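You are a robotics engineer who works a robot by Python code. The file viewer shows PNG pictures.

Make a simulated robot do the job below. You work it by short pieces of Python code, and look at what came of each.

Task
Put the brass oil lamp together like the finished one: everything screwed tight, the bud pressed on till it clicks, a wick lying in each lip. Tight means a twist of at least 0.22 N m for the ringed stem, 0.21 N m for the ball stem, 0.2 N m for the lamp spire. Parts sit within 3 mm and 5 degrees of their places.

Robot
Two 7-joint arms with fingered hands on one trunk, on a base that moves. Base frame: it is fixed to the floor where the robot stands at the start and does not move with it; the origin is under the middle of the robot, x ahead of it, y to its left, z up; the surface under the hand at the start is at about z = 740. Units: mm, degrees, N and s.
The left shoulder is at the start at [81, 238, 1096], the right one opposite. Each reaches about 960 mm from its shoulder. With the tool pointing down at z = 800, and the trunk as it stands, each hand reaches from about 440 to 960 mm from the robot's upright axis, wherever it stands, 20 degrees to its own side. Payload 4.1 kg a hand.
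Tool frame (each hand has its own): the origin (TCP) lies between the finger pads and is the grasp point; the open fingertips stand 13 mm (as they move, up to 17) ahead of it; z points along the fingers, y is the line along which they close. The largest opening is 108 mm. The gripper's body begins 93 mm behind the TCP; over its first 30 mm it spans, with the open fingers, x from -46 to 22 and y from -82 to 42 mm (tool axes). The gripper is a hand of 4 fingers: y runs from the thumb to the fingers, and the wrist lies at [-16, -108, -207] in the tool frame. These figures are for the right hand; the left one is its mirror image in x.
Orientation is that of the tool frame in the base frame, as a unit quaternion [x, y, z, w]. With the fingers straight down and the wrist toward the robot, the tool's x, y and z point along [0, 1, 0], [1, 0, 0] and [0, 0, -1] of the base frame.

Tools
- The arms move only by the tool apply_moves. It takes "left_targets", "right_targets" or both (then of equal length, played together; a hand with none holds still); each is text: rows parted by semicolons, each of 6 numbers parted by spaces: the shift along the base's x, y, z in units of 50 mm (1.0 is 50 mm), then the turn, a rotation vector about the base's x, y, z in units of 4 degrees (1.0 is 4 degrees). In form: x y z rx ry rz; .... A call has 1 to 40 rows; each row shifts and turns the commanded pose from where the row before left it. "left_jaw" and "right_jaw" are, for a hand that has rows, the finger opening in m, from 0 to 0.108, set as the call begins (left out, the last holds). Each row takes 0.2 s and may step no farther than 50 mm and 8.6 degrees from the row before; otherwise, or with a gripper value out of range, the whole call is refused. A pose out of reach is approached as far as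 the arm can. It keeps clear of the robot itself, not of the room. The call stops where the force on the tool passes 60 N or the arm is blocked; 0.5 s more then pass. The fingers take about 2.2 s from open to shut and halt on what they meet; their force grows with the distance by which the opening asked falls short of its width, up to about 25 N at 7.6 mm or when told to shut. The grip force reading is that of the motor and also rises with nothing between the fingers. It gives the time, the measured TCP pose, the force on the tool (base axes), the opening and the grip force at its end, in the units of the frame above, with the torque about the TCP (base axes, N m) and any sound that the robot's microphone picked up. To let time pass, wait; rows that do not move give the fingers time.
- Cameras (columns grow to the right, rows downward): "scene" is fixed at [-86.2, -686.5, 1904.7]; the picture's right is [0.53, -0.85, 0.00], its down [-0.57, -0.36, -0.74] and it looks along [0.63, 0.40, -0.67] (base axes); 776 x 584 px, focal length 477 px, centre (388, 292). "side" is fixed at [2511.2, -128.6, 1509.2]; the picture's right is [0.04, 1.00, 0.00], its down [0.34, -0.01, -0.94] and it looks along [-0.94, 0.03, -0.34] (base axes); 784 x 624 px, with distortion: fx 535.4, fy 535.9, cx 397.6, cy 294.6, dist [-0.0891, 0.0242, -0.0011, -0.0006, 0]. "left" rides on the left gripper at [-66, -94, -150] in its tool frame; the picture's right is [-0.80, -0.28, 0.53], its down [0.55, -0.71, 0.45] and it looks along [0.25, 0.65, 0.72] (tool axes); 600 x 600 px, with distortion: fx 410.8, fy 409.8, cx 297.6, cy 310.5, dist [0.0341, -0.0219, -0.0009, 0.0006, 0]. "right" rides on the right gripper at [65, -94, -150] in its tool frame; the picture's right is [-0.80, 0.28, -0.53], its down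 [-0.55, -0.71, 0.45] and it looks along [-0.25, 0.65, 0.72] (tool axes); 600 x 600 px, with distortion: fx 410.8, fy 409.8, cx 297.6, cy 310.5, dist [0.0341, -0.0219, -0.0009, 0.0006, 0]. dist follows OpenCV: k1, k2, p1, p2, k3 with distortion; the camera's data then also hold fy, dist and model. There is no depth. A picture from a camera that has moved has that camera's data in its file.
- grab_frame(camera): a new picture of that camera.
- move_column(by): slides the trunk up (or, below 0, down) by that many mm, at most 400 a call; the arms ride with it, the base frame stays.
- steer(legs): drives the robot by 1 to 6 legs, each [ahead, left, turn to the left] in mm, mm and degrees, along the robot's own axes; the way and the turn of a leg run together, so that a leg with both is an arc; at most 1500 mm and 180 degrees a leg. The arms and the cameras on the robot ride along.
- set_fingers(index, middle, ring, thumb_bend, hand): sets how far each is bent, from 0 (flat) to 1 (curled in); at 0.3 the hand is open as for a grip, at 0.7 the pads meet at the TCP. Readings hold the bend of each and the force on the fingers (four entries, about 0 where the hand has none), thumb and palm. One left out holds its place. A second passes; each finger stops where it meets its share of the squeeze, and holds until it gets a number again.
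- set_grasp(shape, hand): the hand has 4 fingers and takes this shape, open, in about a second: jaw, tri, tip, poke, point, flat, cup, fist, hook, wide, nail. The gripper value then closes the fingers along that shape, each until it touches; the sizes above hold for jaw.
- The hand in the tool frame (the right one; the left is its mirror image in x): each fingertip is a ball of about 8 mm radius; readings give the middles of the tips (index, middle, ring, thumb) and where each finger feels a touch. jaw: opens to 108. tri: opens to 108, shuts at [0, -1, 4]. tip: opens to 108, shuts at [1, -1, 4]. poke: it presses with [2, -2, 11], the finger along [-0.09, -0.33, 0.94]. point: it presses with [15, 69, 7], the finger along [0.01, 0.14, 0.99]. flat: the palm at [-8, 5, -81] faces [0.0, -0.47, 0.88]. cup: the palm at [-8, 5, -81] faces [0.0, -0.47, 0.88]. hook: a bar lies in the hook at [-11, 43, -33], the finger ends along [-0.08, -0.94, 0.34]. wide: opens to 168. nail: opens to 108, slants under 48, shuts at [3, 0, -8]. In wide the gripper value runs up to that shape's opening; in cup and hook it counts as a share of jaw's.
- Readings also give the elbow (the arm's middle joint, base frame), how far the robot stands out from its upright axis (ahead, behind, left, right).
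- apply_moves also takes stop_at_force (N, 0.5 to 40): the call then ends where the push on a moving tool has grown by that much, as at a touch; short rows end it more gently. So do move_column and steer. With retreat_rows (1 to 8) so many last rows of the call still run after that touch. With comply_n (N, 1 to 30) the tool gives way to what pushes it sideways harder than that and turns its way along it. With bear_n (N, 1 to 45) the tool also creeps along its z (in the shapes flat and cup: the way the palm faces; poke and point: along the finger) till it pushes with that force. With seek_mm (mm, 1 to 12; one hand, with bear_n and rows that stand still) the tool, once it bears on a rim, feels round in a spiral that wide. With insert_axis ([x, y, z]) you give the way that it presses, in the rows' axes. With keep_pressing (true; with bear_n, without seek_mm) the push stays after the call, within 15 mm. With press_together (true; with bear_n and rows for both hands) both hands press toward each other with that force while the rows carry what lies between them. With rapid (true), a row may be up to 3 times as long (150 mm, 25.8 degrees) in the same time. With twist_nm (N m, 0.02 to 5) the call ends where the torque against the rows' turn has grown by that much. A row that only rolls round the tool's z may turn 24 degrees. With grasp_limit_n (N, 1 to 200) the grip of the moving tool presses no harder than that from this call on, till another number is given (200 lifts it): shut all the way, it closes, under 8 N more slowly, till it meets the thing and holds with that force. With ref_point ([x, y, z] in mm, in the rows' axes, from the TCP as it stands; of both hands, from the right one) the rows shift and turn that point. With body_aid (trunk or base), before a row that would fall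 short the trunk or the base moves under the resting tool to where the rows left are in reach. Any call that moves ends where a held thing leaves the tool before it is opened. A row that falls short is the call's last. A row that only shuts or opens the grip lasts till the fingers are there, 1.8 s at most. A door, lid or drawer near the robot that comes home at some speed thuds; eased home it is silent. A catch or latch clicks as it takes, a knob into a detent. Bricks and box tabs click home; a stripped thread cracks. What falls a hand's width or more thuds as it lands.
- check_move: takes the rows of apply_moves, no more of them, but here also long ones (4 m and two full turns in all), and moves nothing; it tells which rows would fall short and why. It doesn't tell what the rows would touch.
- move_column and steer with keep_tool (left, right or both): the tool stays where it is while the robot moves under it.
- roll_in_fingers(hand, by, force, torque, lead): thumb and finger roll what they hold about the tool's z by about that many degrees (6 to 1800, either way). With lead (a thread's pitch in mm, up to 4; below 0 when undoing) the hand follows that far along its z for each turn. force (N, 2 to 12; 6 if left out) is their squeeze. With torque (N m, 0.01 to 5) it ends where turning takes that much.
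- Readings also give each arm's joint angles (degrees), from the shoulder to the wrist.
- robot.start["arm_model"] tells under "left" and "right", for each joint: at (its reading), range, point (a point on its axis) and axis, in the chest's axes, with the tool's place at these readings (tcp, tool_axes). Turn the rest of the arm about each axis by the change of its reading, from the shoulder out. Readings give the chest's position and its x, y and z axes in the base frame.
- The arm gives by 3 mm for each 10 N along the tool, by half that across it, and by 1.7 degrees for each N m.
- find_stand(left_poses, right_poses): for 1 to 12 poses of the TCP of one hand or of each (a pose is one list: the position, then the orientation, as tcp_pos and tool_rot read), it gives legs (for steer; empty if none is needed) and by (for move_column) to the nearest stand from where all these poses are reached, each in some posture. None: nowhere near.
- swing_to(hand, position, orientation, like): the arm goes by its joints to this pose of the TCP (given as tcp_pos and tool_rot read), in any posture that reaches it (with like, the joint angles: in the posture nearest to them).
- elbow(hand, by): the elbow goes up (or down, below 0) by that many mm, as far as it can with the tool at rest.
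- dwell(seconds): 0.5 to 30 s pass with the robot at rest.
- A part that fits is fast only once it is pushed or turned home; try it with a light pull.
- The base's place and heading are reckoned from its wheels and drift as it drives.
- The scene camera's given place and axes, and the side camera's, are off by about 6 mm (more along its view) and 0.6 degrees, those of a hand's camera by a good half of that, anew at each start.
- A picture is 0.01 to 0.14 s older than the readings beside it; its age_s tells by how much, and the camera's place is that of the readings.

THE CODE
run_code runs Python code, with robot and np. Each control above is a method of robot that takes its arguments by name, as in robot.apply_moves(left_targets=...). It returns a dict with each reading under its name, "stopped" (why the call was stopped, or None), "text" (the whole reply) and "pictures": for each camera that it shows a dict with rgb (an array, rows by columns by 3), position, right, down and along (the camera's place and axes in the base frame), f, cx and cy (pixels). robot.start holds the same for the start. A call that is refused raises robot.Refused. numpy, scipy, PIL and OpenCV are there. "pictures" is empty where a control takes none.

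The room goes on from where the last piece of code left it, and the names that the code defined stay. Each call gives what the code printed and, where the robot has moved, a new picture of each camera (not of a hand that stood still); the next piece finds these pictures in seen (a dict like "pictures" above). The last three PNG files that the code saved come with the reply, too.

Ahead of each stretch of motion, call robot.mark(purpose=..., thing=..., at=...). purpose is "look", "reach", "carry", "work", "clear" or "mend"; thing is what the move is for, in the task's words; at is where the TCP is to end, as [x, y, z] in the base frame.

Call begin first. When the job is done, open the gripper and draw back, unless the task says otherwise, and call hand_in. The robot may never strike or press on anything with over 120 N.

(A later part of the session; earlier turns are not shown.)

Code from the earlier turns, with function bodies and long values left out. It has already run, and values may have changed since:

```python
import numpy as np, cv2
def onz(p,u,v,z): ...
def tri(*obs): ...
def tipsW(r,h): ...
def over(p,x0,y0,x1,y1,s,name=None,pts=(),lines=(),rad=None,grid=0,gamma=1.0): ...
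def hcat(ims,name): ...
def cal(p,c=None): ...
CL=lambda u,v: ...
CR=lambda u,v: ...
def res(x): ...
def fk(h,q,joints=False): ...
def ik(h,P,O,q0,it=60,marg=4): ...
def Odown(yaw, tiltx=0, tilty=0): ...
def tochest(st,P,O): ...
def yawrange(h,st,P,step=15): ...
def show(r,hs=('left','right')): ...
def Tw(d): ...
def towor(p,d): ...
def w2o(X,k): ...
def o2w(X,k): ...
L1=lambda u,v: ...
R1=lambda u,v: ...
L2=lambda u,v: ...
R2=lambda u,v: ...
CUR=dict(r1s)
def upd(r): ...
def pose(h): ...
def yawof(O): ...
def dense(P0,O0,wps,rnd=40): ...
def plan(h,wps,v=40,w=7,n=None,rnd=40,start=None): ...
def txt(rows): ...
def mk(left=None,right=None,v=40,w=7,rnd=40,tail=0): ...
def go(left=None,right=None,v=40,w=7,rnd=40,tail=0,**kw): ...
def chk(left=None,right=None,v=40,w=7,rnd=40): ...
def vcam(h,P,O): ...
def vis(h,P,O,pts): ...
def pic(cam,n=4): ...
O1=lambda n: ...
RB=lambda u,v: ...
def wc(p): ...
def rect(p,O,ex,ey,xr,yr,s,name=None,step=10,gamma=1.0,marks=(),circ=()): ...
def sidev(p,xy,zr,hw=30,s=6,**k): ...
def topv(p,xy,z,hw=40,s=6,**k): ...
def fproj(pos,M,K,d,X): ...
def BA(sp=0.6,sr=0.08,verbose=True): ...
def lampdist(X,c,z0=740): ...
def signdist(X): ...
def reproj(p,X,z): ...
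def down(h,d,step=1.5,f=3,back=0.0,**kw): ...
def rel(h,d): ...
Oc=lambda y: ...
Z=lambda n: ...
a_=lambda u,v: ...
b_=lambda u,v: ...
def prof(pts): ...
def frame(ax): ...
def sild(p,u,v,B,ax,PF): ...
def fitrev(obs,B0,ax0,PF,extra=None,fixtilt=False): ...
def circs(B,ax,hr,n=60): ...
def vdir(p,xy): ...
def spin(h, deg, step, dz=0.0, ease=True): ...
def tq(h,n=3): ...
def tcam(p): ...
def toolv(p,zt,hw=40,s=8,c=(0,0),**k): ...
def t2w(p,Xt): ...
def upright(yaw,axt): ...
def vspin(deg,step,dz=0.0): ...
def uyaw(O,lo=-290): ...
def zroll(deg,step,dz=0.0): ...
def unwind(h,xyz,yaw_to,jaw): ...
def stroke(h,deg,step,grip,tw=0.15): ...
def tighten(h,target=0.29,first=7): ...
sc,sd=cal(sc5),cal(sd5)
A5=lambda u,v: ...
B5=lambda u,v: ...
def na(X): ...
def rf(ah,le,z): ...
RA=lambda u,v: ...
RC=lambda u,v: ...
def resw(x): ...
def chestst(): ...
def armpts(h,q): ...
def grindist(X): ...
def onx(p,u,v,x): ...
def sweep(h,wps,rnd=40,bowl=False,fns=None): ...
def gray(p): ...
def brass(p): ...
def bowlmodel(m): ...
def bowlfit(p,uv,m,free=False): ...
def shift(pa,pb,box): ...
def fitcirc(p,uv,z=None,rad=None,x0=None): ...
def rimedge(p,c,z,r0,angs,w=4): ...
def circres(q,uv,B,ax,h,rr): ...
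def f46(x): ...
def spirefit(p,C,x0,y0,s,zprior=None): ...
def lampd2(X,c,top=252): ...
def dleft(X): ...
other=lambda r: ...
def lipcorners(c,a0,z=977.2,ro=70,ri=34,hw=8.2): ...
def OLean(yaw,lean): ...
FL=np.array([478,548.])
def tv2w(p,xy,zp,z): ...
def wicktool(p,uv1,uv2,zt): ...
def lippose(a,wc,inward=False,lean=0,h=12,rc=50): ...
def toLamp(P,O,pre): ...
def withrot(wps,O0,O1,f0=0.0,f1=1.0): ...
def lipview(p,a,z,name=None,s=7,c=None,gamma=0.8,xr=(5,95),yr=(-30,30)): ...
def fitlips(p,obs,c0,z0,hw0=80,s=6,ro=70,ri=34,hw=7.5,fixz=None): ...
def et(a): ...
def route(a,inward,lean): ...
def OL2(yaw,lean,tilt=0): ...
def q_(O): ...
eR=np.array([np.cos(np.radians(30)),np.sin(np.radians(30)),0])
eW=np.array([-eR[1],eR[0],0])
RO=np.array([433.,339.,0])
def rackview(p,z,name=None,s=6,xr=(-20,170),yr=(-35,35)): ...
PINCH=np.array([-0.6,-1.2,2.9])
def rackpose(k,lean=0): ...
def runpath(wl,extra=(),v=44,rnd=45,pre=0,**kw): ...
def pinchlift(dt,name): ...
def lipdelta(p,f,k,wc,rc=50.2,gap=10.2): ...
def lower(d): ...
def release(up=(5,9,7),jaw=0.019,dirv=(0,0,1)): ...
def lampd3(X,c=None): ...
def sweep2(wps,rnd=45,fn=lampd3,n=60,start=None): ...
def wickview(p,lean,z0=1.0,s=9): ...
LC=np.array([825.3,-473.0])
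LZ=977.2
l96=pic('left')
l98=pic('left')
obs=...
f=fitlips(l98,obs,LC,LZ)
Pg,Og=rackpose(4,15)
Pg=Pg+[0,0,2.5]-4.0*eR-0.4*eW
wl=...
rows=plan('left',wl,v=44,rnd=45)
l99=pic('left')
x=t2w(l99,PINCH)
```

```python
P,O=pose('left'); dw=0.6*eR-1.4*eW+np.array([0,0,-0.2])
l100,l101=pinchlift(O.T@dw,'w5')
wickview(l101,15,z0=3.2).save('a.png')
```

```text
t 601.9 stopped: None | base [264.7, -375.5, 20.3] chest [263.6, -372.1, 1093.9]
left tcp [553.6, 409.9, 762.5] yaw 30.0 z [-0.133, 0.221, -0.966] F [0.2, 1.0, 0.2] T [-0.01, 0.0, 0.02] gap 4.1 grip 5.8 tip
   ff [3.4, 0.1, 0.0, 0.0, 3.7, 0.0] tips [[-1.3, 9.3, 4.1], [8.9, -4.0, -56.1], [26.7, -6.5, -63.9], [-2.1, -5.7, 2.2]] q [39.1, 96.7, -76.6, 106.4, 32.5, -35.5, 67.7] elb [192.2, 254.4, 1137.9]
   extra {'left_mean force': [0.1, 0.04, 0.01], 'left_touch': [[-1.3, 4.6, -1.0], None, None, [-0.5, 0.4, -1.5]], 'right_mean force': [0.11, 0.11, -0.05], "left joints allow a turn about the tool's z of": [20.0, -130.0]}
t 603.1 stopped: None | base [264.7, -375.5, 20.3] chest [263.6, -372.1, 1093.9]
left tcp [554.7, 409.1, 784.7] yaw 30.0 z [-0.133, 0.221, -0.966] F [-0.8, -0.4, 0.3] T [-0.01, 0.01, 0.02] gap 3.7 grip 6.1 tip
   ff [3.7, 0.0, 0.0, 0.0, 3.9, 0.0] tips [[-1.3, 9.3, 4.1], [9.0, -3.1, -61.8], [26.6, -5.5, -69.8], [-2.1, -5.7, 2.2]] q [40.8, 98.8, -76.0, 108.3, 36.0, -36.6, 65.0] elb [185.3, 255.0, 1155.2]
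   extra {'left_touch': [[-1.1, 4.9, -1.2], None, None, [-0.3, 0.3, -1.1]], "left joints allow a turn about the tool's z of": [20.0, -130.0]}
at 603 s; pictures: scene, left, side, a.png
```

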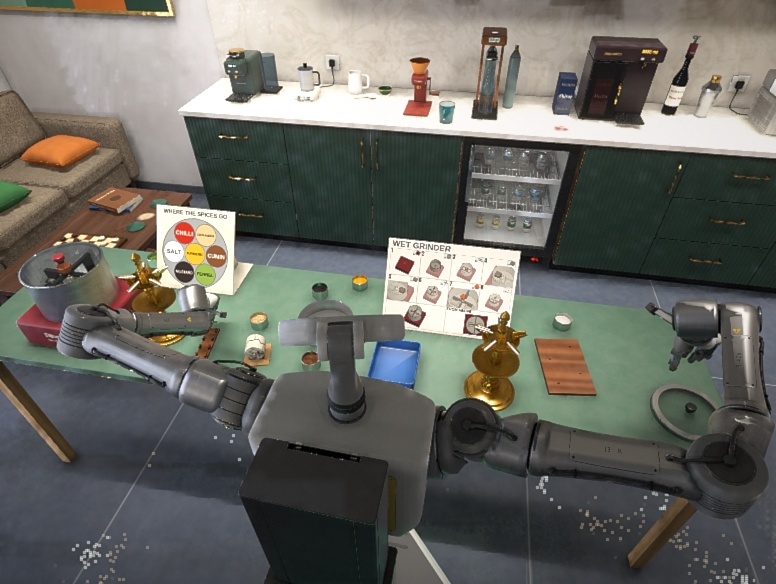

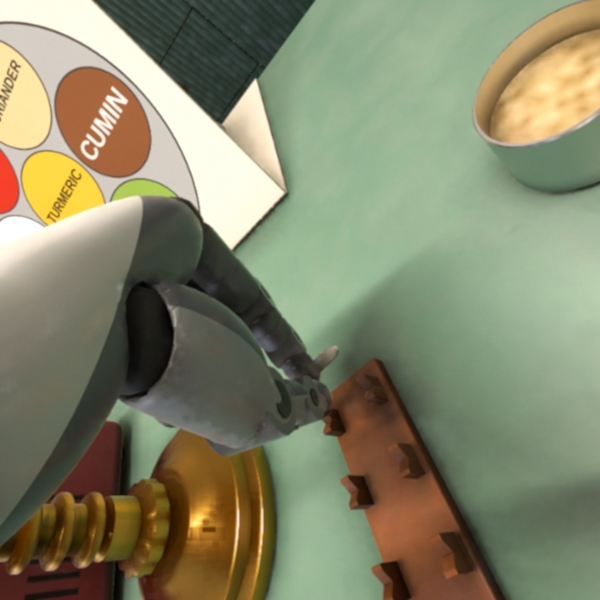

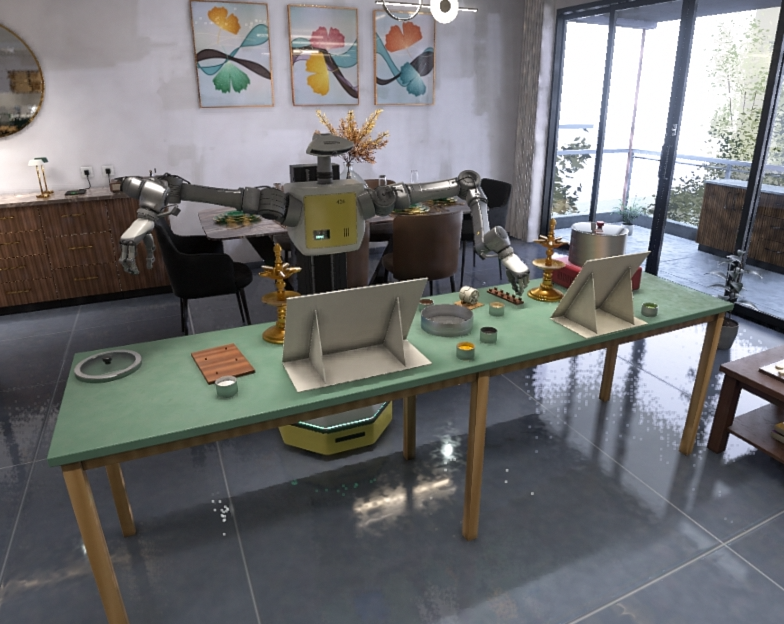

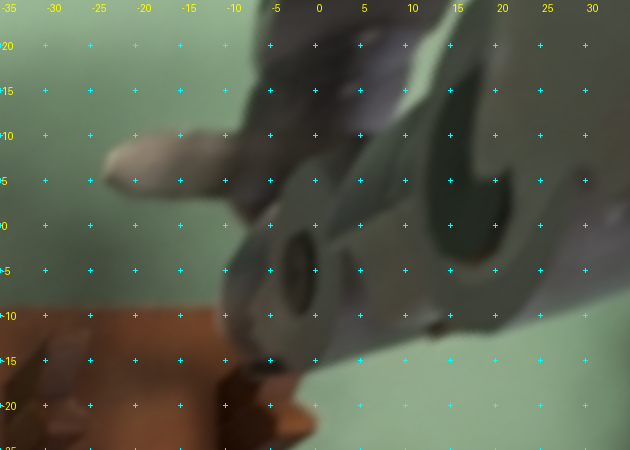

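```python
WC=np.array([-1.0,2.9,-2.9])
Ph,Oh=lippose(309.8,WC,True,15,h=14,rc=51); print(Ph)
th=np.radians(20.3)
for side in (130,160,190,220):
    sh=np.array([np.sin(th),-np.cos(th),0])*side
    W1=np.array([700,120,1035.]); O1=OLean(20,15)
    wl1=[((570,385,880),OLean(30,15)),(W1,O1)]
    rows1=plan('left',wl1,v=44,rnd=45)
    wl2=[((748,-400,1065),OLean(5,15)),((765,-545,1060),OLean(20,15)),((850,-555,1045),OLean(36,15)),(Ph+[8,-10,25],Oh),(Ph,Oh)]
    rows2=plan('left',wl2,v=44,rnd=45,start=(W1+sh,O1))
    rows=np.vstack([rows1,rows2]); print(side,len(rows1),len(rows2))
    print(robot.check_move(left_targets=txt(rows))['text'][:500])
sweep2(wl2,start=(W1+sh,O1))
print({k:v for k,v in CUR.items() if 'stand' in k or 'base' in k})
```

```text
[ 854.6 -512.7 1003.6]
130 12 18
every row is in reach
left fingertips at the last pose, as now bent (base frame): [[817.0, -385.0, 1000.0], [812.0, -398.0, 1066.0], [801.0, -388.0, 1079.0], [806.0, -396.0, 1002.0]]
160 12 17
every row is in reach
left fingertips at the last pose, as now bent (base frame): [[806.0, -356.0, 1000.0], [802.0, -370.0, 1066.0], [790.0, -360.0, 1078.0], [796.0, -367.0, 1001.0]]
190 12 17
every row is in reach
left fingertips at the last pose, as now bent (base frame): [[796.0, -328.0, 1000.0], [791.0, -342.0, 1066.0], [780.0, -332.0, 1078.0], [785.0, -339.0, 1001.0]]
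220 12 16
every row is in reach
left fingertips at the last pose, as now bent (base frame): [[786.0, -300.0, 1000.0], [781.0, -314.0, 1066.0], [770.0, -303.0, 1078.0], [775.0, -311.0, 1001.0]]
[752, -428, 1064] tips 58 hand 42 (-5, 38, -34)
[753, -438, 1064] tips 52 hand 36 (-5, 38, -34)
[754, -449, 1063] tips 46 hand 31 (-5, 38, -34)
[755, -459, 1063] tips 42 hand 27 (-5, 38, -34)
[756, -470, 1063] tips 39 hand 25 (-5, 38, -34)
[757, -480, 1062] tips 38 hand 25 (-5, 38, -34)
[759, -490, 1062] tips 38 hand 27 (-2, 24, -12)
[760, -501, 1062] tips 40 hand 30 (-2, 24, -12)
[762, -511, 1061] tips 43 hand 33 (-2, 24, -12)
[764, -519, 1060] tips 46 hand 37 (-2, 24, -12)
[768, -527, 1060] tips 48 hand 40 (-2, 24, -12)
[773, -533, 1059] tips 50 hand 42 (-2, 24, -12)
[779, -539, 1058] tips 51 hand 44 (-2, 24, -12)
[838, -547, 1044] tips 49 hand 44 (29, 22, -44)
[844, -543, 1041] tips 48 hand 42 (29, 22, -44)
[849, -539, 1037] tips 44 hand 39 (29, 22, -44)
[854, -535, 1032] tips 39 hand 36 (29, 22, -44)
[858, -529, 1027] tips 34 hand 32 (29, 22, -44)
[859, -521, 1021] tips 28 hand 26 (29, 22, -44)
[858, -516, 1013] tips 20 hand 20 (29, 22, -44)
[855, -513, 1004] tips 11 hand 14 (29, 22, -44)
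{'stands out': [596.0, 289.0, 684.0, 768.0]}
at 603 s; pictures: scene, side
```

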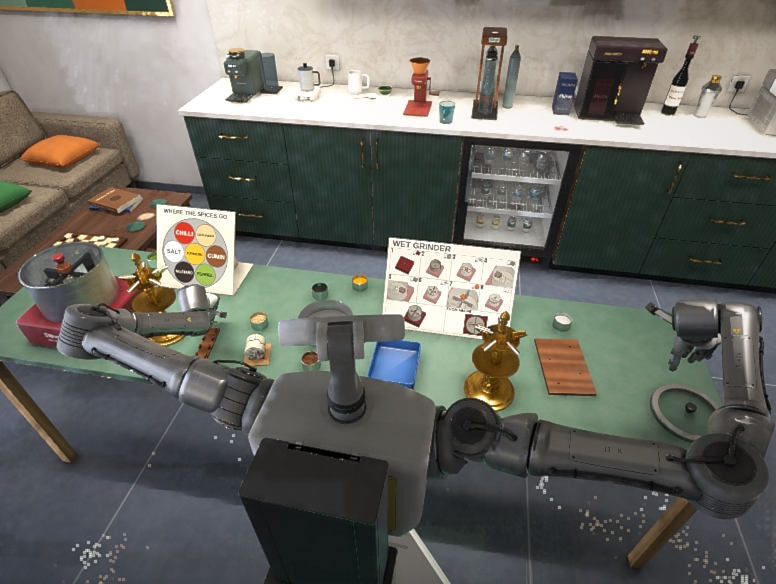

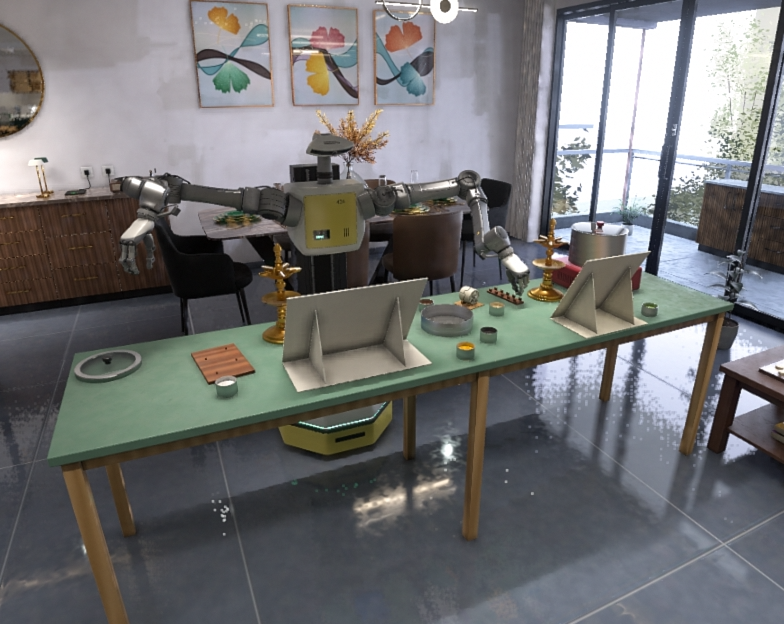

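```python
print(np.round(onz(cal(l96),(345,128),0)), np.round(onz(cal(l96),(222,153),0)))
sc=pic('scene'); print('leg',np.round(onz(cal(sc),(636,563),0)),'edge',np.round(onz(cal(sc),(600,428),740)),np.round(onz(cal(sc),(200,388),740)))
side=160; sh=np.array([np.sin(th),-np.cos(th),0])*side
W1=np.array([715,60,1060.]); O1=OLean(25,15)
wl1=[((572,385,880),OLean(30,15)),(W1,O1)]
rows1=plan('left',wl1,v=44,rnd=60)
Ph2=Ph+[5,-6,18]
wl2=[((815,-400,1112),OLean(33,15)),((872,-538,1108),Oh),(Ph2+[4,-5,22],Oh),(Ph2,Oh)]
rows2=plan('left',wl2,v=44,rnd=45,start=(W1+sh,O1))
rows=np.vstack([rows1,rows2]); print(side,len(rows1),len(rows2))
print(robot.check_move(left_targets=txt(rows))['text'][:500])
sweep2(wl2,start=(W1+sh,O1)); print('--'); sweep2(wl1,fn=lambda X:lampdist(X,FL))
```

```text
Traceback (most recent call last):
  File "code188", line 1, in <module>
    print(np.round(onz(cal(l96),(345,128),0)), np.round(onz(cal(l96),(222,153),0)))
                   ~~~^^^^^^^^^^^^^^^^^^^^^^
TypeError: onz() missing 1 required positional argument: 'z'
at 603 s; pictures: none, as the robot has not moved
```

```python
print(np.round(onz(cal(l96),345,128,0)), np.round(onz(cal(l96),222,153,0)))
sc=pic('scene'); print('leg',np.round(onz(cal(sc),636,563,0)),'edge',np.round(onz(cal(sc),600,428,740)),np.round(onz(cal(sc),200,388,740)))
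side=160; sh=np.array([np.sin(th),-np.cos(th),0])*side
W1=np.array([715,60,1060.]); O1=OLean(25,15)
wl1=[((572,385,880),OLean(30,15)),(W1,O1)]
rows1=plan('left',wl1,v=44,rnd=60)
Ph2=Ph+[5,-6,18]
wl2=[((815,-400,1112),OLean(33,15)),((872,-538,1108),Oh),(Ph2+[4,-5,22],Oh),(Ph2,Oh)]
rows2=plan('left',wl2,v=44,rnd=45,start=(W1+sh,O1))
rows=np.vstack([rows1,rows2]); print(side,len(rows1),len(rows2))
print(robot.check_move(left_targets=txt(rows))['text'][:500])
sweep2(wl2,start=(W1+sh,O1)); print('--'); sweep2(wl1,fn=lambda X:lampdist(X,FL))
```

```text
[  407. -2138.     0.] [  875. -3342.     0.]
leg [  962. -1090.     0.] edge [ 866. -775.  740.] [365. 273. 740.]
160 13 14
every row is in reach
left fingertips at the last pose, as now bent (base frame): [[811.0, -362.0, 1018.0], [806.0, -376.0, 1084.0], [795.0, -366.0, 1096.0], [800.0, -373.0, 1019.0]]
[827, -428, 1111] tips 45 hand 53 (0, -25, -16)
[830, -437, 1111] tips 39 hand 50 (0, -25, -16)
[834, -446, 1111] tips 34 hand 47 (0, -25, -16)
[837, -454, 1110] tips 31 hand 46 (0, -25, -16)
[841, -463, 1110] tips 30 hand 46 (0, -25, -16)
[845, -472, 1110] tips 31 hand 47 (0, -25, -16)
[848, -481, 1110] tips 33 hand 50 (0, -25, -16)
[852, -489, 1109] tips 37 hand 54 (0, -25, -16)
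[855, -498, 1109] tips 43 hand 59 (0, -25, -16)
[864, -525, 1049] tips 43 hand 47 (29, 22, -44)
[863, -523, 1040] tips 41 hand 40 (29, 22, -44)
[861, -521, 1031] tips 38 hand 33 (29, 22, -44)
[860, -519, 1022] tips 29 hand 26 (29, 22, -44)
--
at 603 s; pictures: scene, side
```

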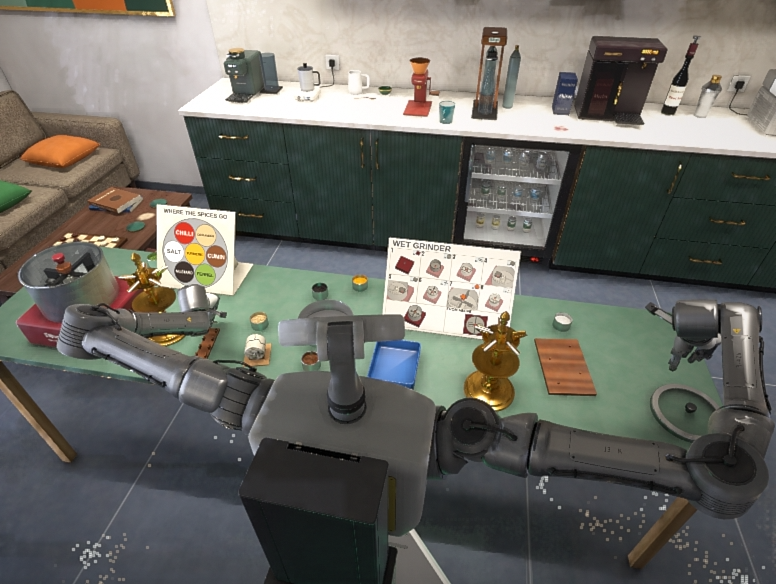

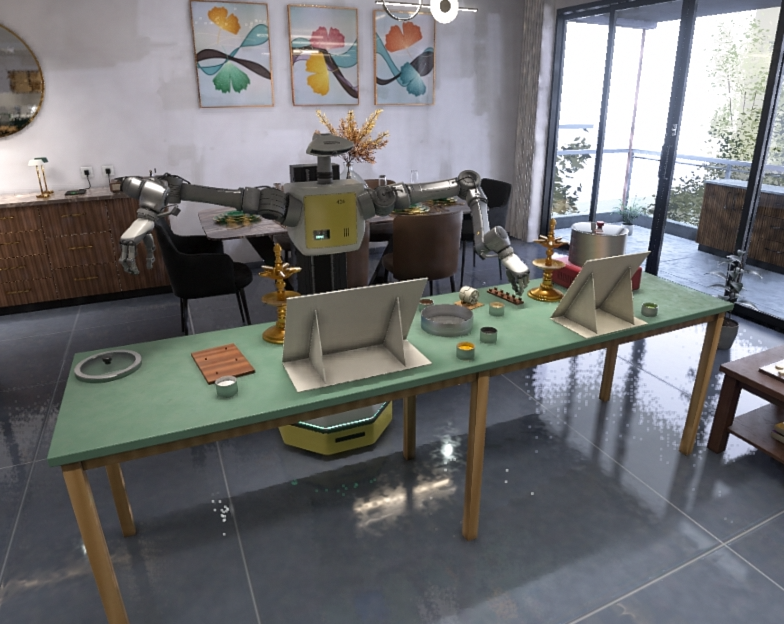

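```python
robot.mark(purpose='carry',thing='wick',at=[float(x) for x in Ph2])
r=runpath(wl1,rnd=60)
if r is not None and r['stopped'] is None:
    r=upd(robot.steer(legs=[[0,-160,0]])); show(r,['left','right']); print(other(r))
l102=pic('left')
wickview(l102,15,z0=-2.9).save('a.png')
```

```text
t 606.2 stopped: None | base [264.7, -375.5, 20.3] chest [264.4, -374.3, 1095.2]
left tcp [715.9, 61.3, 1059.8] yaw 25.2 z [-0.109, 0.238, -0.965] F [0.0, -0.3, -1.0] T [-0.02, 0.01, -0.01] gap 3.7 grip 5.7 tip
   ff [3.2, 0.0, 0.1, 0.0, 3.2, 0.0] tips [[-2.2, 8.7, 3.9], [9.0, -3.1, -61.8], [26.6, -5.5, -69.8], [-2.5, -5.6, 1.9]] q [85.7, 71.3, -61.6, 132.6, 69.2, -101.7, 75.7] elb [401.6, 228.4, 1197.4]
   extra {'left_touch': [[-0.8, 4.9, -1.1], None, None, [-0.7, -0.1, -2.7]], "left joints allow a turn about the tool's z of": [230.0, -130.0]}
t 607.8 stopped: None | base [318.1, -517.6, 20.2] chest [322.6, -521.8, 1094.9]
left tcp [773.0, -84.6, 1058.4] yaw 25.1 z [-0.108, 0.233, -0.966] F [-0.3, 0.2, 0.3] T [-0.02, -0.09, -0.02] gap 3.7 grip 5.7 tip
   ff [3.2, 0.0, 0.0, 0.0, 3.2, 0.1] tips [[-2.2, 8.7, 3.9], [9.0, -3.1, -61.8], [26.6, -5.5, -69.8], [-2.5, -5.6, 1.9]] q [85.6, 71.5, -61.5, 132.6, 69.2, -101.6, 75.6] elb [459.6, 78.6, 1195.3]
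right tcp [984.2, -1024.3, 1025.0] yaw -28.0 z [-0.003, -0.002, -1.0] F [0.2, 0.6, 0.3] T [-0.05, 0.03, 0.0] gap 42.7 grip 0.0 tri
   ff [0.1, 0.0, 0.1, 0.1, 0.1, 0.0] tips [[9.6, 29.9, 3.3], [-9.5, 29.4, 3.4], [-26.0, -7.4, -60.4], [-1.9, -29.5, 3.5]] q [116.5, 121.6, -110.0, 90.9, -102.4, 70.2, -140.1] elb [560.6, -1073.6, 1197.9]
   extra {'left_touch': [[-1.3, 4.6, -0.6], None, None, [-1.4, -0.7, -1.9]]}
[]
at 608 s; pictures: scene, right, left, side, a.png
```

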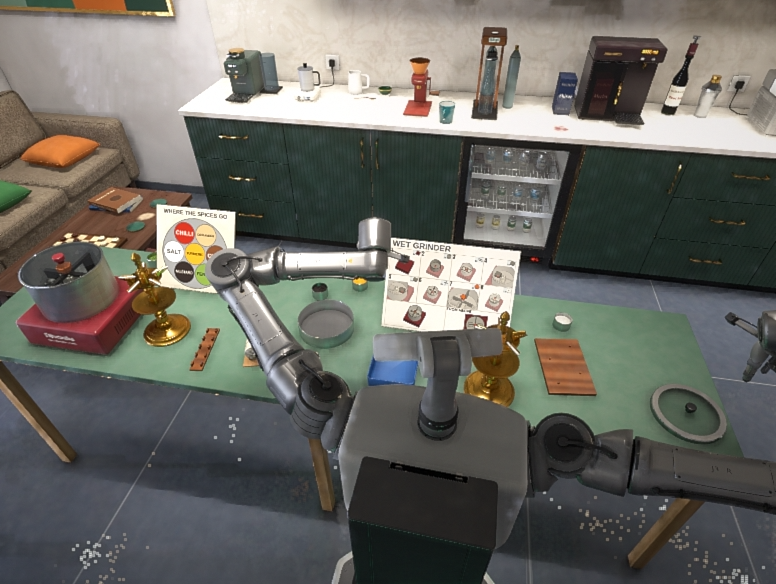

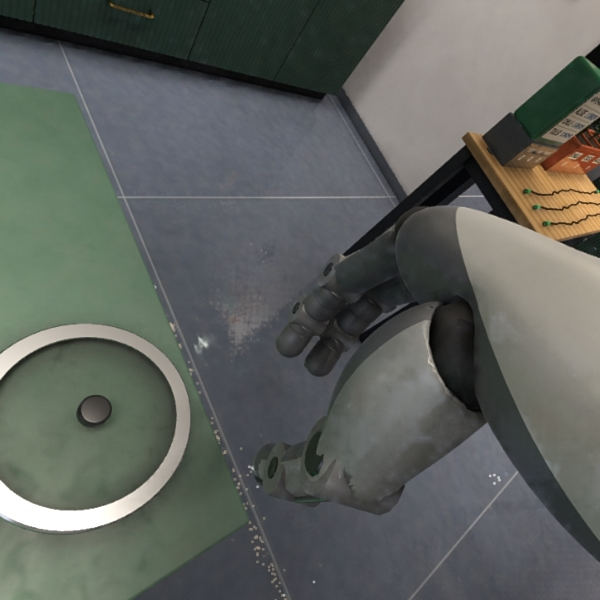

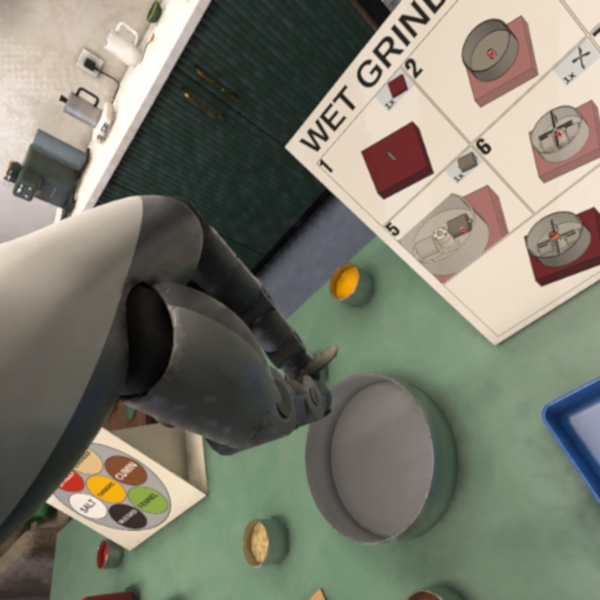

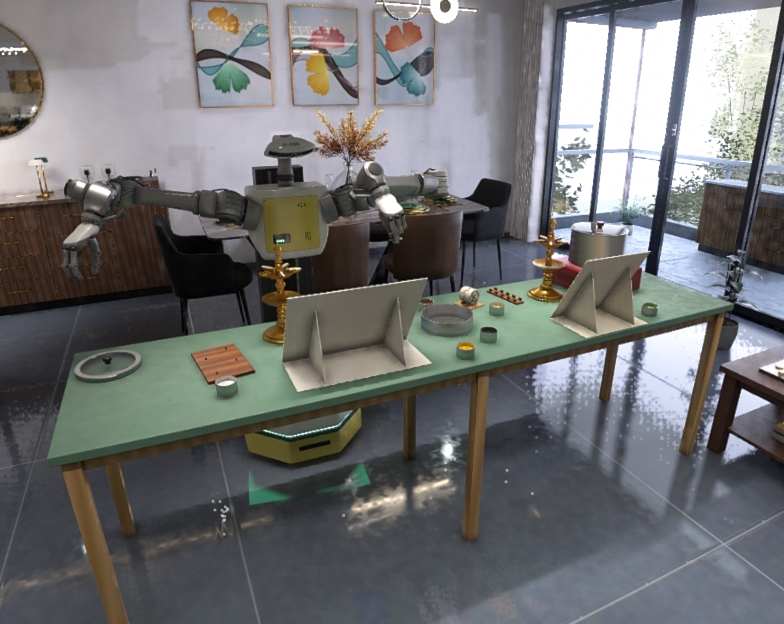

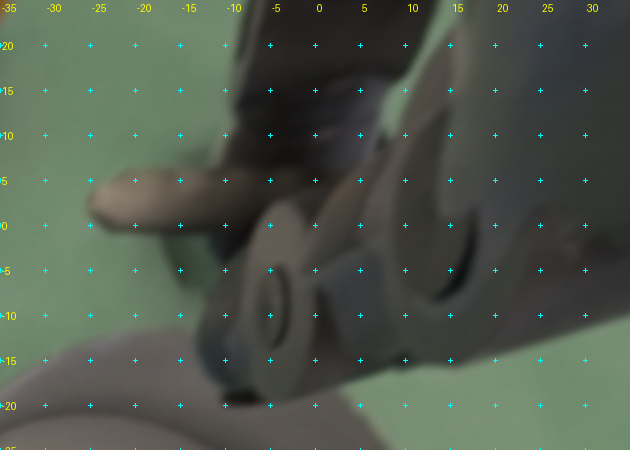

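```python
sweep2(wl2)
robot.mark(purpose='carry',thing='wick',at=[float(x) for x in Ph2])
r=runpath(wl2)
l103=pic('left')
topv(cal(l103),LC,LZ,hw=80,s=6).save('a.png')
wickview(l103,15,z0=-2.9).save('b.png')
```

```text
[830, -435, 1111] tips 40 hand 50 (0, -25, -16)
[833, -444, 1111] tips 35 hand 47 (0, -25, -16)
[837, -453, 1110] tips 32 hand 46 (0, -25, -16)
[840, -462, 1110] tips 30 hand 46 (0, -25, -16)
[844, -470, 1110] tips 31 hand 47 (0, -25, -16)
[848, -479, 1110] tips 33 hand 49 (0, -25, -16)
[851, -488, 1109] tips 37 hand 53 (0, -25, -16)
[855, -497, 1109] tips 42 hand 58 (0, -25, -16)
[864, -525, 1049] tips 43 hand 47 (29, 22, -44)
[863, -523, 1040] tips 41 hand 40 (29, 22, -44)
[861, -521, 1031] tips 38 hand 33 (29, 22, -44)
[860, -519, 1022] tips 29 hand 26 (29, 22, -44)
t 611.8 stopped: None | base [318.1, -517.6, 20.2] chest [323.6, -525.7, 1093.6]
left tcp [860.2, -522.8, 1023.0] yaw 39.6 z [-0.164, 0.204, -0.965] F [0.1, -0.5, -0.2] T [-0.02, 0.02, 0.0] gap 3.7 grip 6.0 tip
   ff [3.0, 0.1, 0.0, 0.0, 3.0, 0.0] tips [[-2.0, 8.2, 3.0], [9.0, -3.1, -62.7], [26.6, -5.5, -69.8], [-2.5, -5.6, 1.9]] q [127.7, 8.2, -89.9, 91.9, 98.6, -97.2, 117.6] elb [651.9, -318.8, 1319.6]
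   extra {'left_touch': [[-0.5, 4.5, -2.5], None, None, [-1.0, 0.4, -1.9]], "left joints allow a turn about the tool's z of": [180.0, 0.0]}
at 612 s; pictures: scene, right, left, side, a.png, b.png
```

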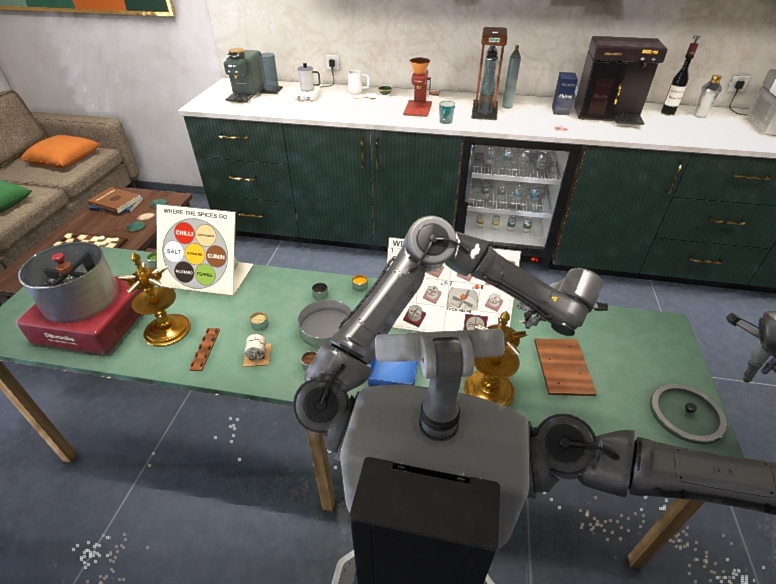

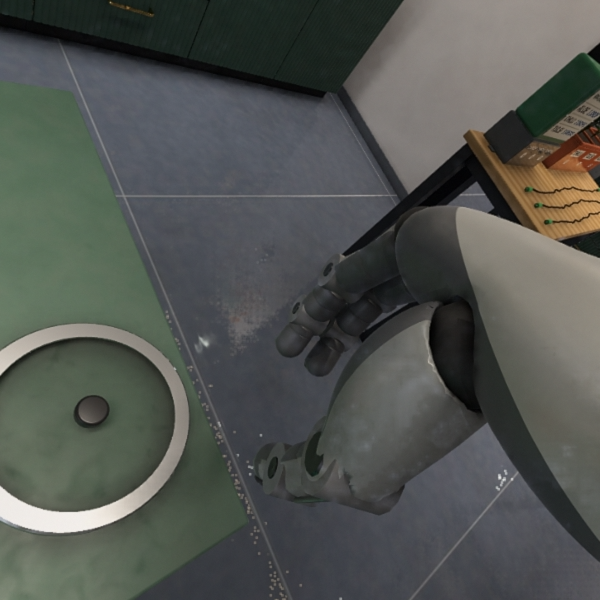

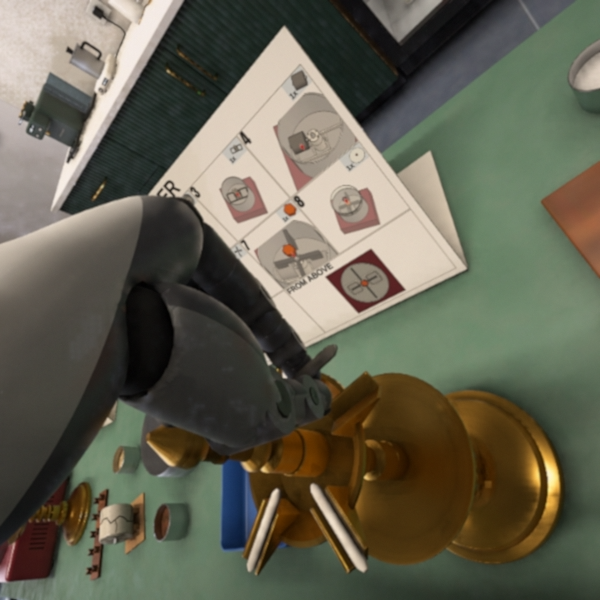

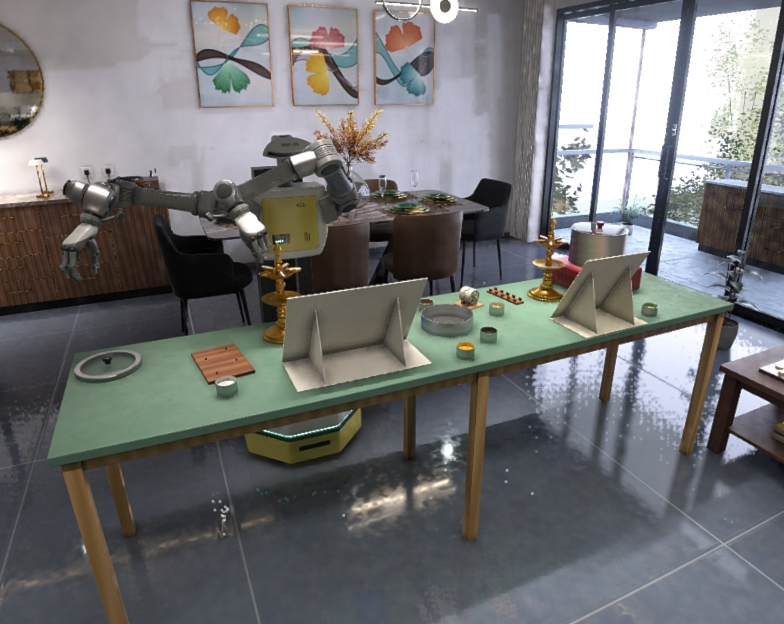

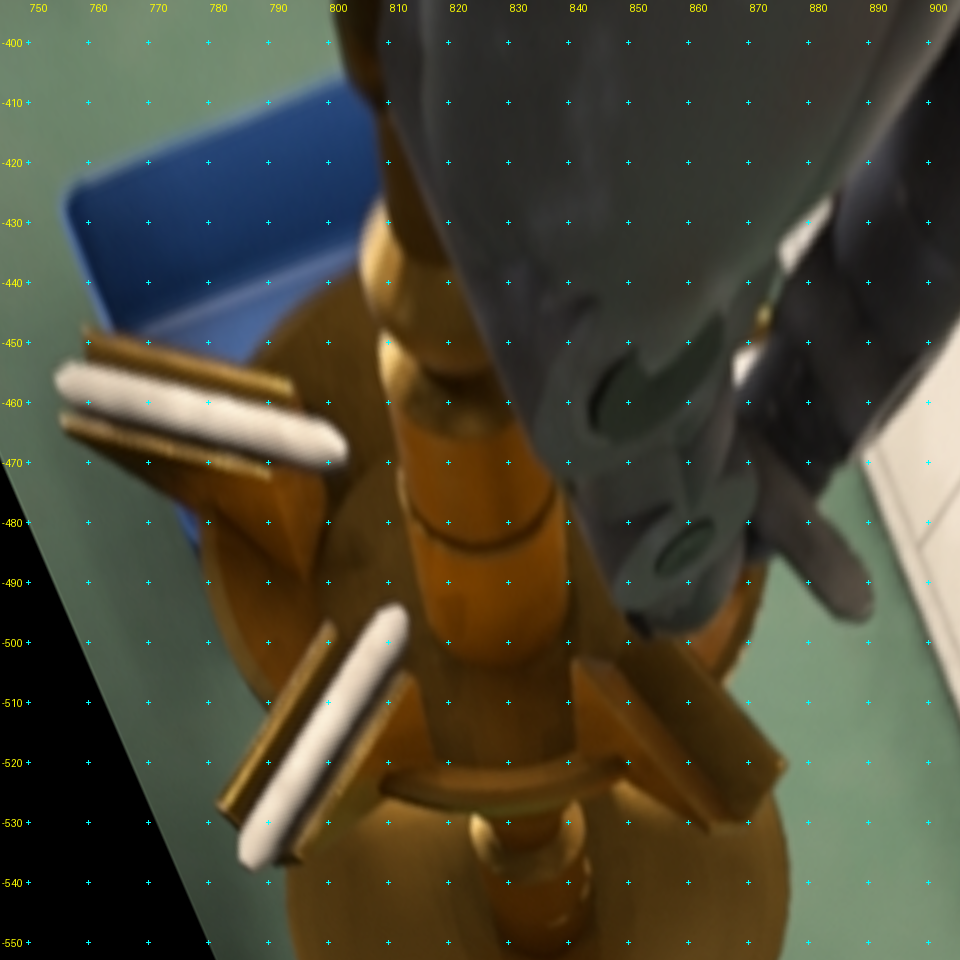

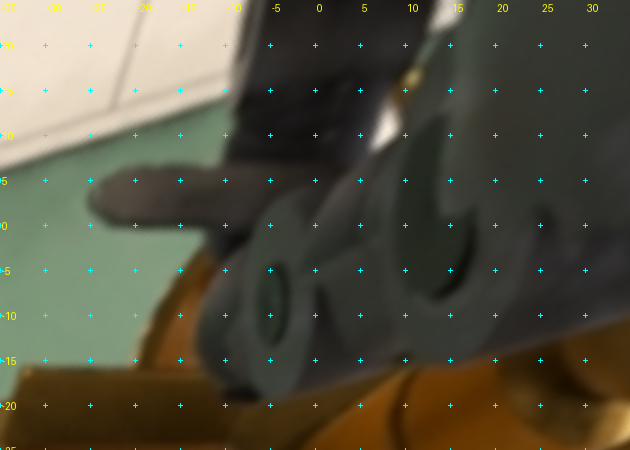

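```python
obs=[(1,'o',-1,(86,330)),(1,'o',1,(63,420)),(1,'i',-1,(292,384)),(1,'i',1,(270,475)),
(2,'o',-1,(219,806)),(2,'o',1,(298,857)),(2,'i',-1,(330,624)),(2,'i',1,(411,675)),
(3,'o',-1,(708,830)),(3,'o',1,(786,765))]
f=fitlips(l103,obs,LC,LZ)
WC=np.array([-1.3,3.0,-3.1])
d=lipdelta(l103,f,3,WC,rc=50.8,gap=10.5)
lipview(cal(l103),f[3]+72,f[2]-0.9,c=f[:2],s=14,xr=(15,85),yr=(-18,18)).save('a.png')
lipview(cal(l103),f[3]+144,f[2]-0.9,c=f[:2],s=14,xr=(15,85),yr=(-18,18)).save('b.png')
lipview(cal(l103),f[3]+216,f[2],c=f[:2],s=14,xr=(15,85),yr=(-18,18)).save('c.png')
```

```text
[ 825.  -471.2  975.9   93.9   34.3    8. ] rms 0.37
wick [ 863.4 -522.9 1025.3] tip z 1018.8 delta [ -5.8  12.7 -32.4] radial -13.5 lateral 3.7 tool x dir 129.6
at 612 s; pictures: a.png, b.png, c.png
```

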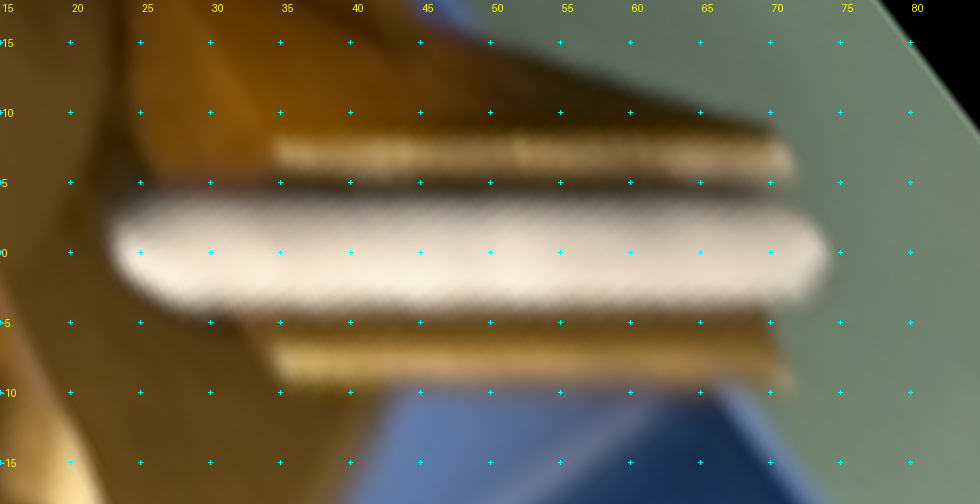

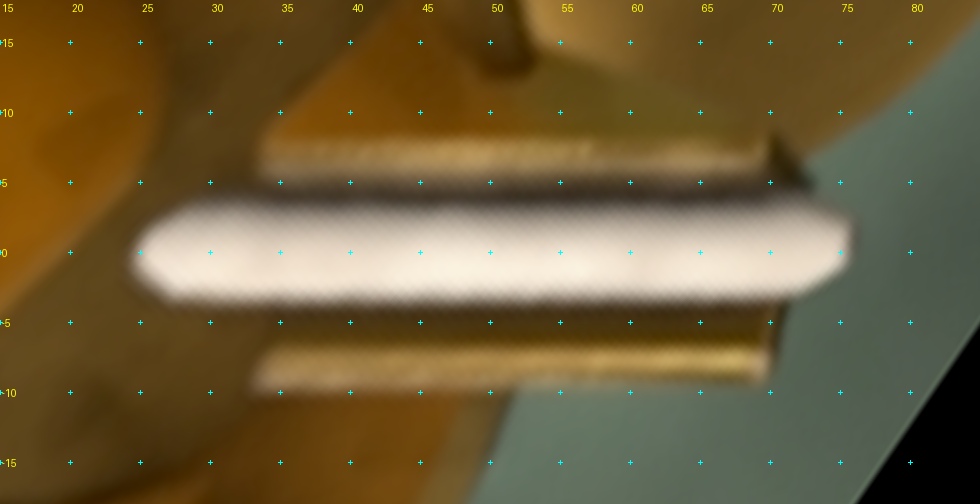

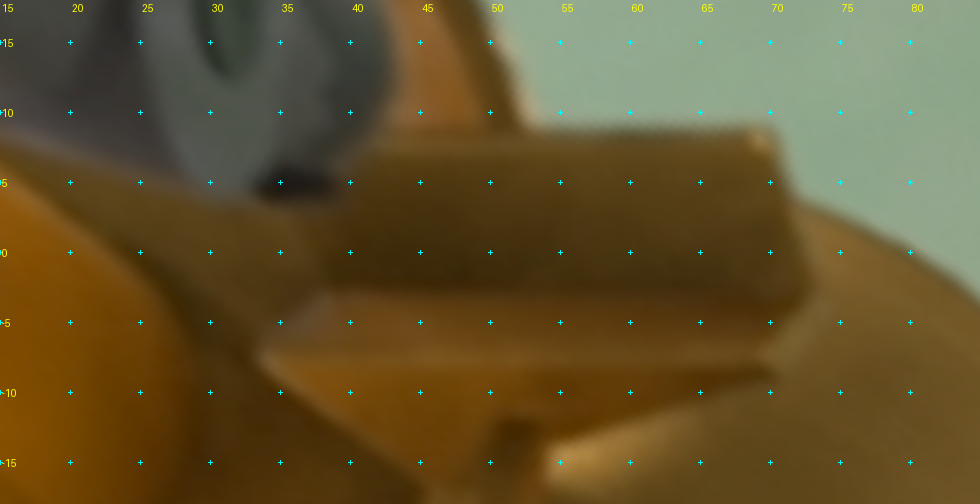

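```python
d=lipdelta(l103,f,3,WC,rc=51.3,gap=11.0)
robot.mark(purpose='carry',thing='wick',at=[float(x) for x in pose('left')[0]+d])
wxy=np.array([.25,.35,.25,.15,0,0,0]); wz=np.array([.08,.16,.2,.2,.18,.12,.06])
rows=np.hstack([np.outer(wxy,d[:2]),(wz*d[2])[:,None],np.zeros((7,3))]); rows[:,:3]/=50
print(robot.check_move(left_targets=txt(rows))['text'][:100])
r=upd(robot.apply_moves(left_targets=txt(rows),stop_at_force=2)); show(r,['left'])
l104=pic('left')
topv(cal(l104),LC,LZ,hw=80,s=6).save('a.png')
wickview(l104,15,z0=-3.1).save('b.png')
```

```text
wick [ 863.4 -522.9 1025.3] tip z 1018.8 delta [ -5.5  12.3 -31.9] radial -13.0 lateral 3.7 tool x dir 129.6
every row is in reach
left fingertips at the last pose, as now bent (base frame): [[861.0, -505.0, 9
t 614.3 stopped: stopped in row 7 (left hand): the force on the tool changed by as much as was asked; the commanded pose now lies on the row's line, as far along as the tool got | base [318.1, -517.6, 20.2] chest [323.6, -525.5, 1093.6]
left tcp [854.8, -508.8, 991.2] yaw 39.6 z [-0.166, 0.205, -0.964] F [1.1, -0.3, 0.5] T [0.01, 0.01, 0.0] gap 2.8 grip 6.2 tip
   ff [4.2, 0.1, 0.0, 0.0, 3.5, 0.0] tips [[-2.0, 8.2, 3.0], [9.2, -2.0, -63.5], [27.4, -3.8, -70.5], [-1.9, -4.4, 3.4]] q [125.3, 9.1, -91.9, 96.3, 96.5, -95.4, 120.9] elb [658.5, -308.3, 1308.8]
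   extra {'left_touch': [[-2.4, 6.4, -0.2], None, None, [-1.3, -0.3, -1.7]], "left joints allow a turn about the tool's z of": [190.0, -10.0], 'stopped in row 7 (left hand)': "the force on the tool changed by as much as was asked; the commanded pose now lies on the row's line, as far along as the tool got"}
at 614 s; pictures: scene, left, side, a.png, b.png
```

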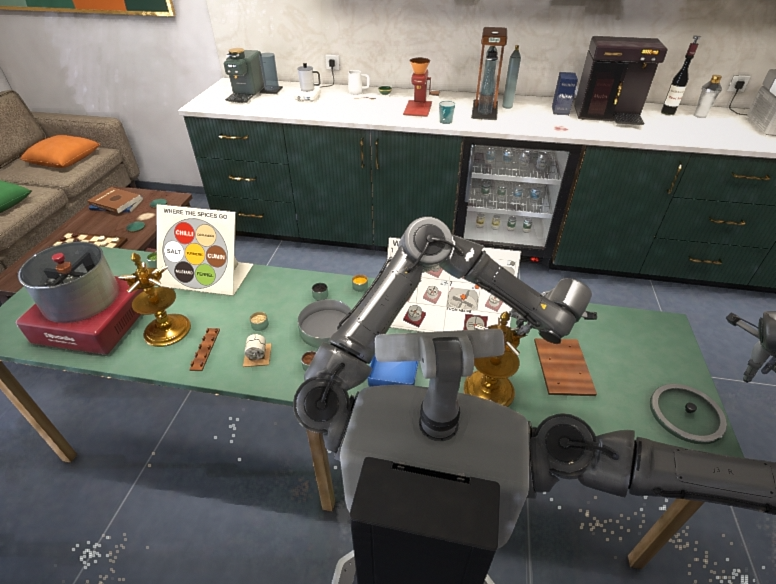

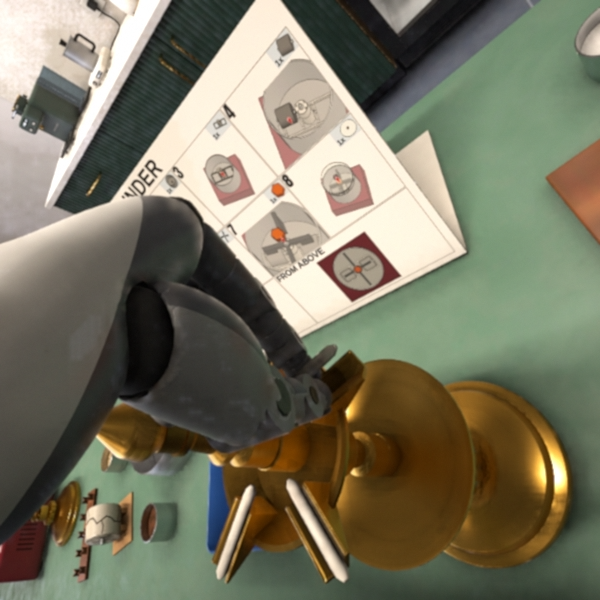

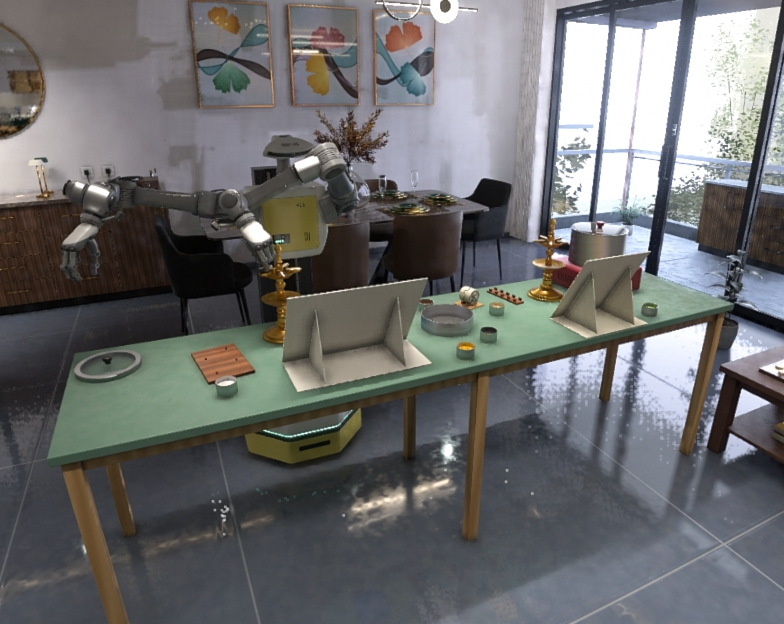

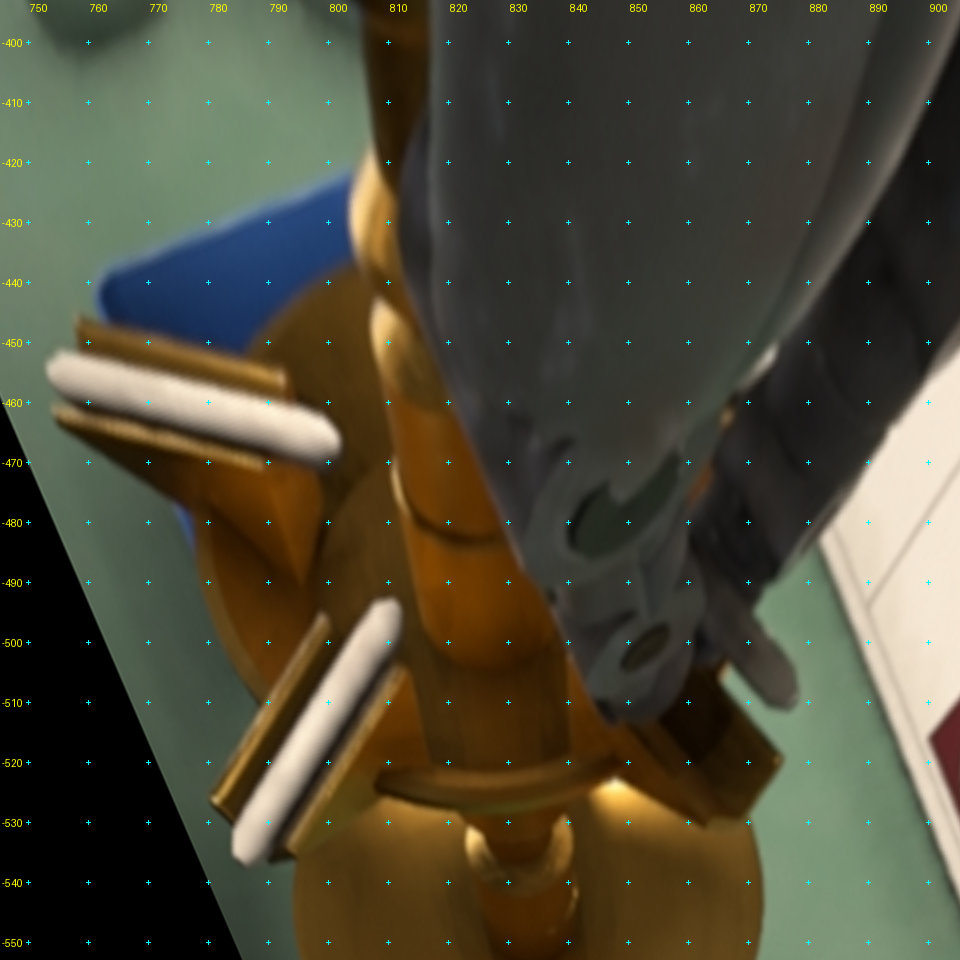

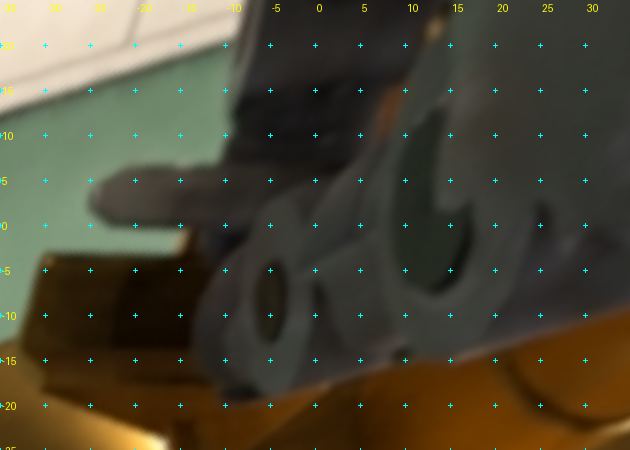

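```python
obs=[(1,'o',-1,(79,319)),(1,'o',1,(56,409)),(1,'i',-1,(286,375)),(1,'i',1,(263,466)),
(2,'o',-1,(213,799)),(2,'o',1,(292,850)),(2,'i',-1,(324,617)),(2,'i',1,(405,668)),
(3,'o',-1,(703,826)),(3,'o',1,(781,760))]
f=fitlips(l104,obs,LC,LZ)
d=lipdelta(l104,f,3,WC,rc=51.3,gap=11.0)
e,t=et(f[3]+216)
for nm,c in (('index',(-2,8.4,3.5)),('thumb',(-2.1,-5,2.8))):
    X=t2w(l104,c)-np.array(f[:3]); print(nm,'r %.1f lat %.1f h %.1f'%(X@e,X@t,X[2]))
```

```text
[ 824.4 -470.8  976.8   93.8   34.4    8. ] rms 0.50
wick [ 857.9 -508.7  995.2] tip z 988.7 delta [-0.8 -1.5 -1. ] radial 0.7 lateral -1.6 tool x dir 129.6
index r 49.6 lat 7.0 h 11.9
thumb r 49.8 lat -6.4 h 12.5
at 614 s; pictures: none, as the robot has not moved
```

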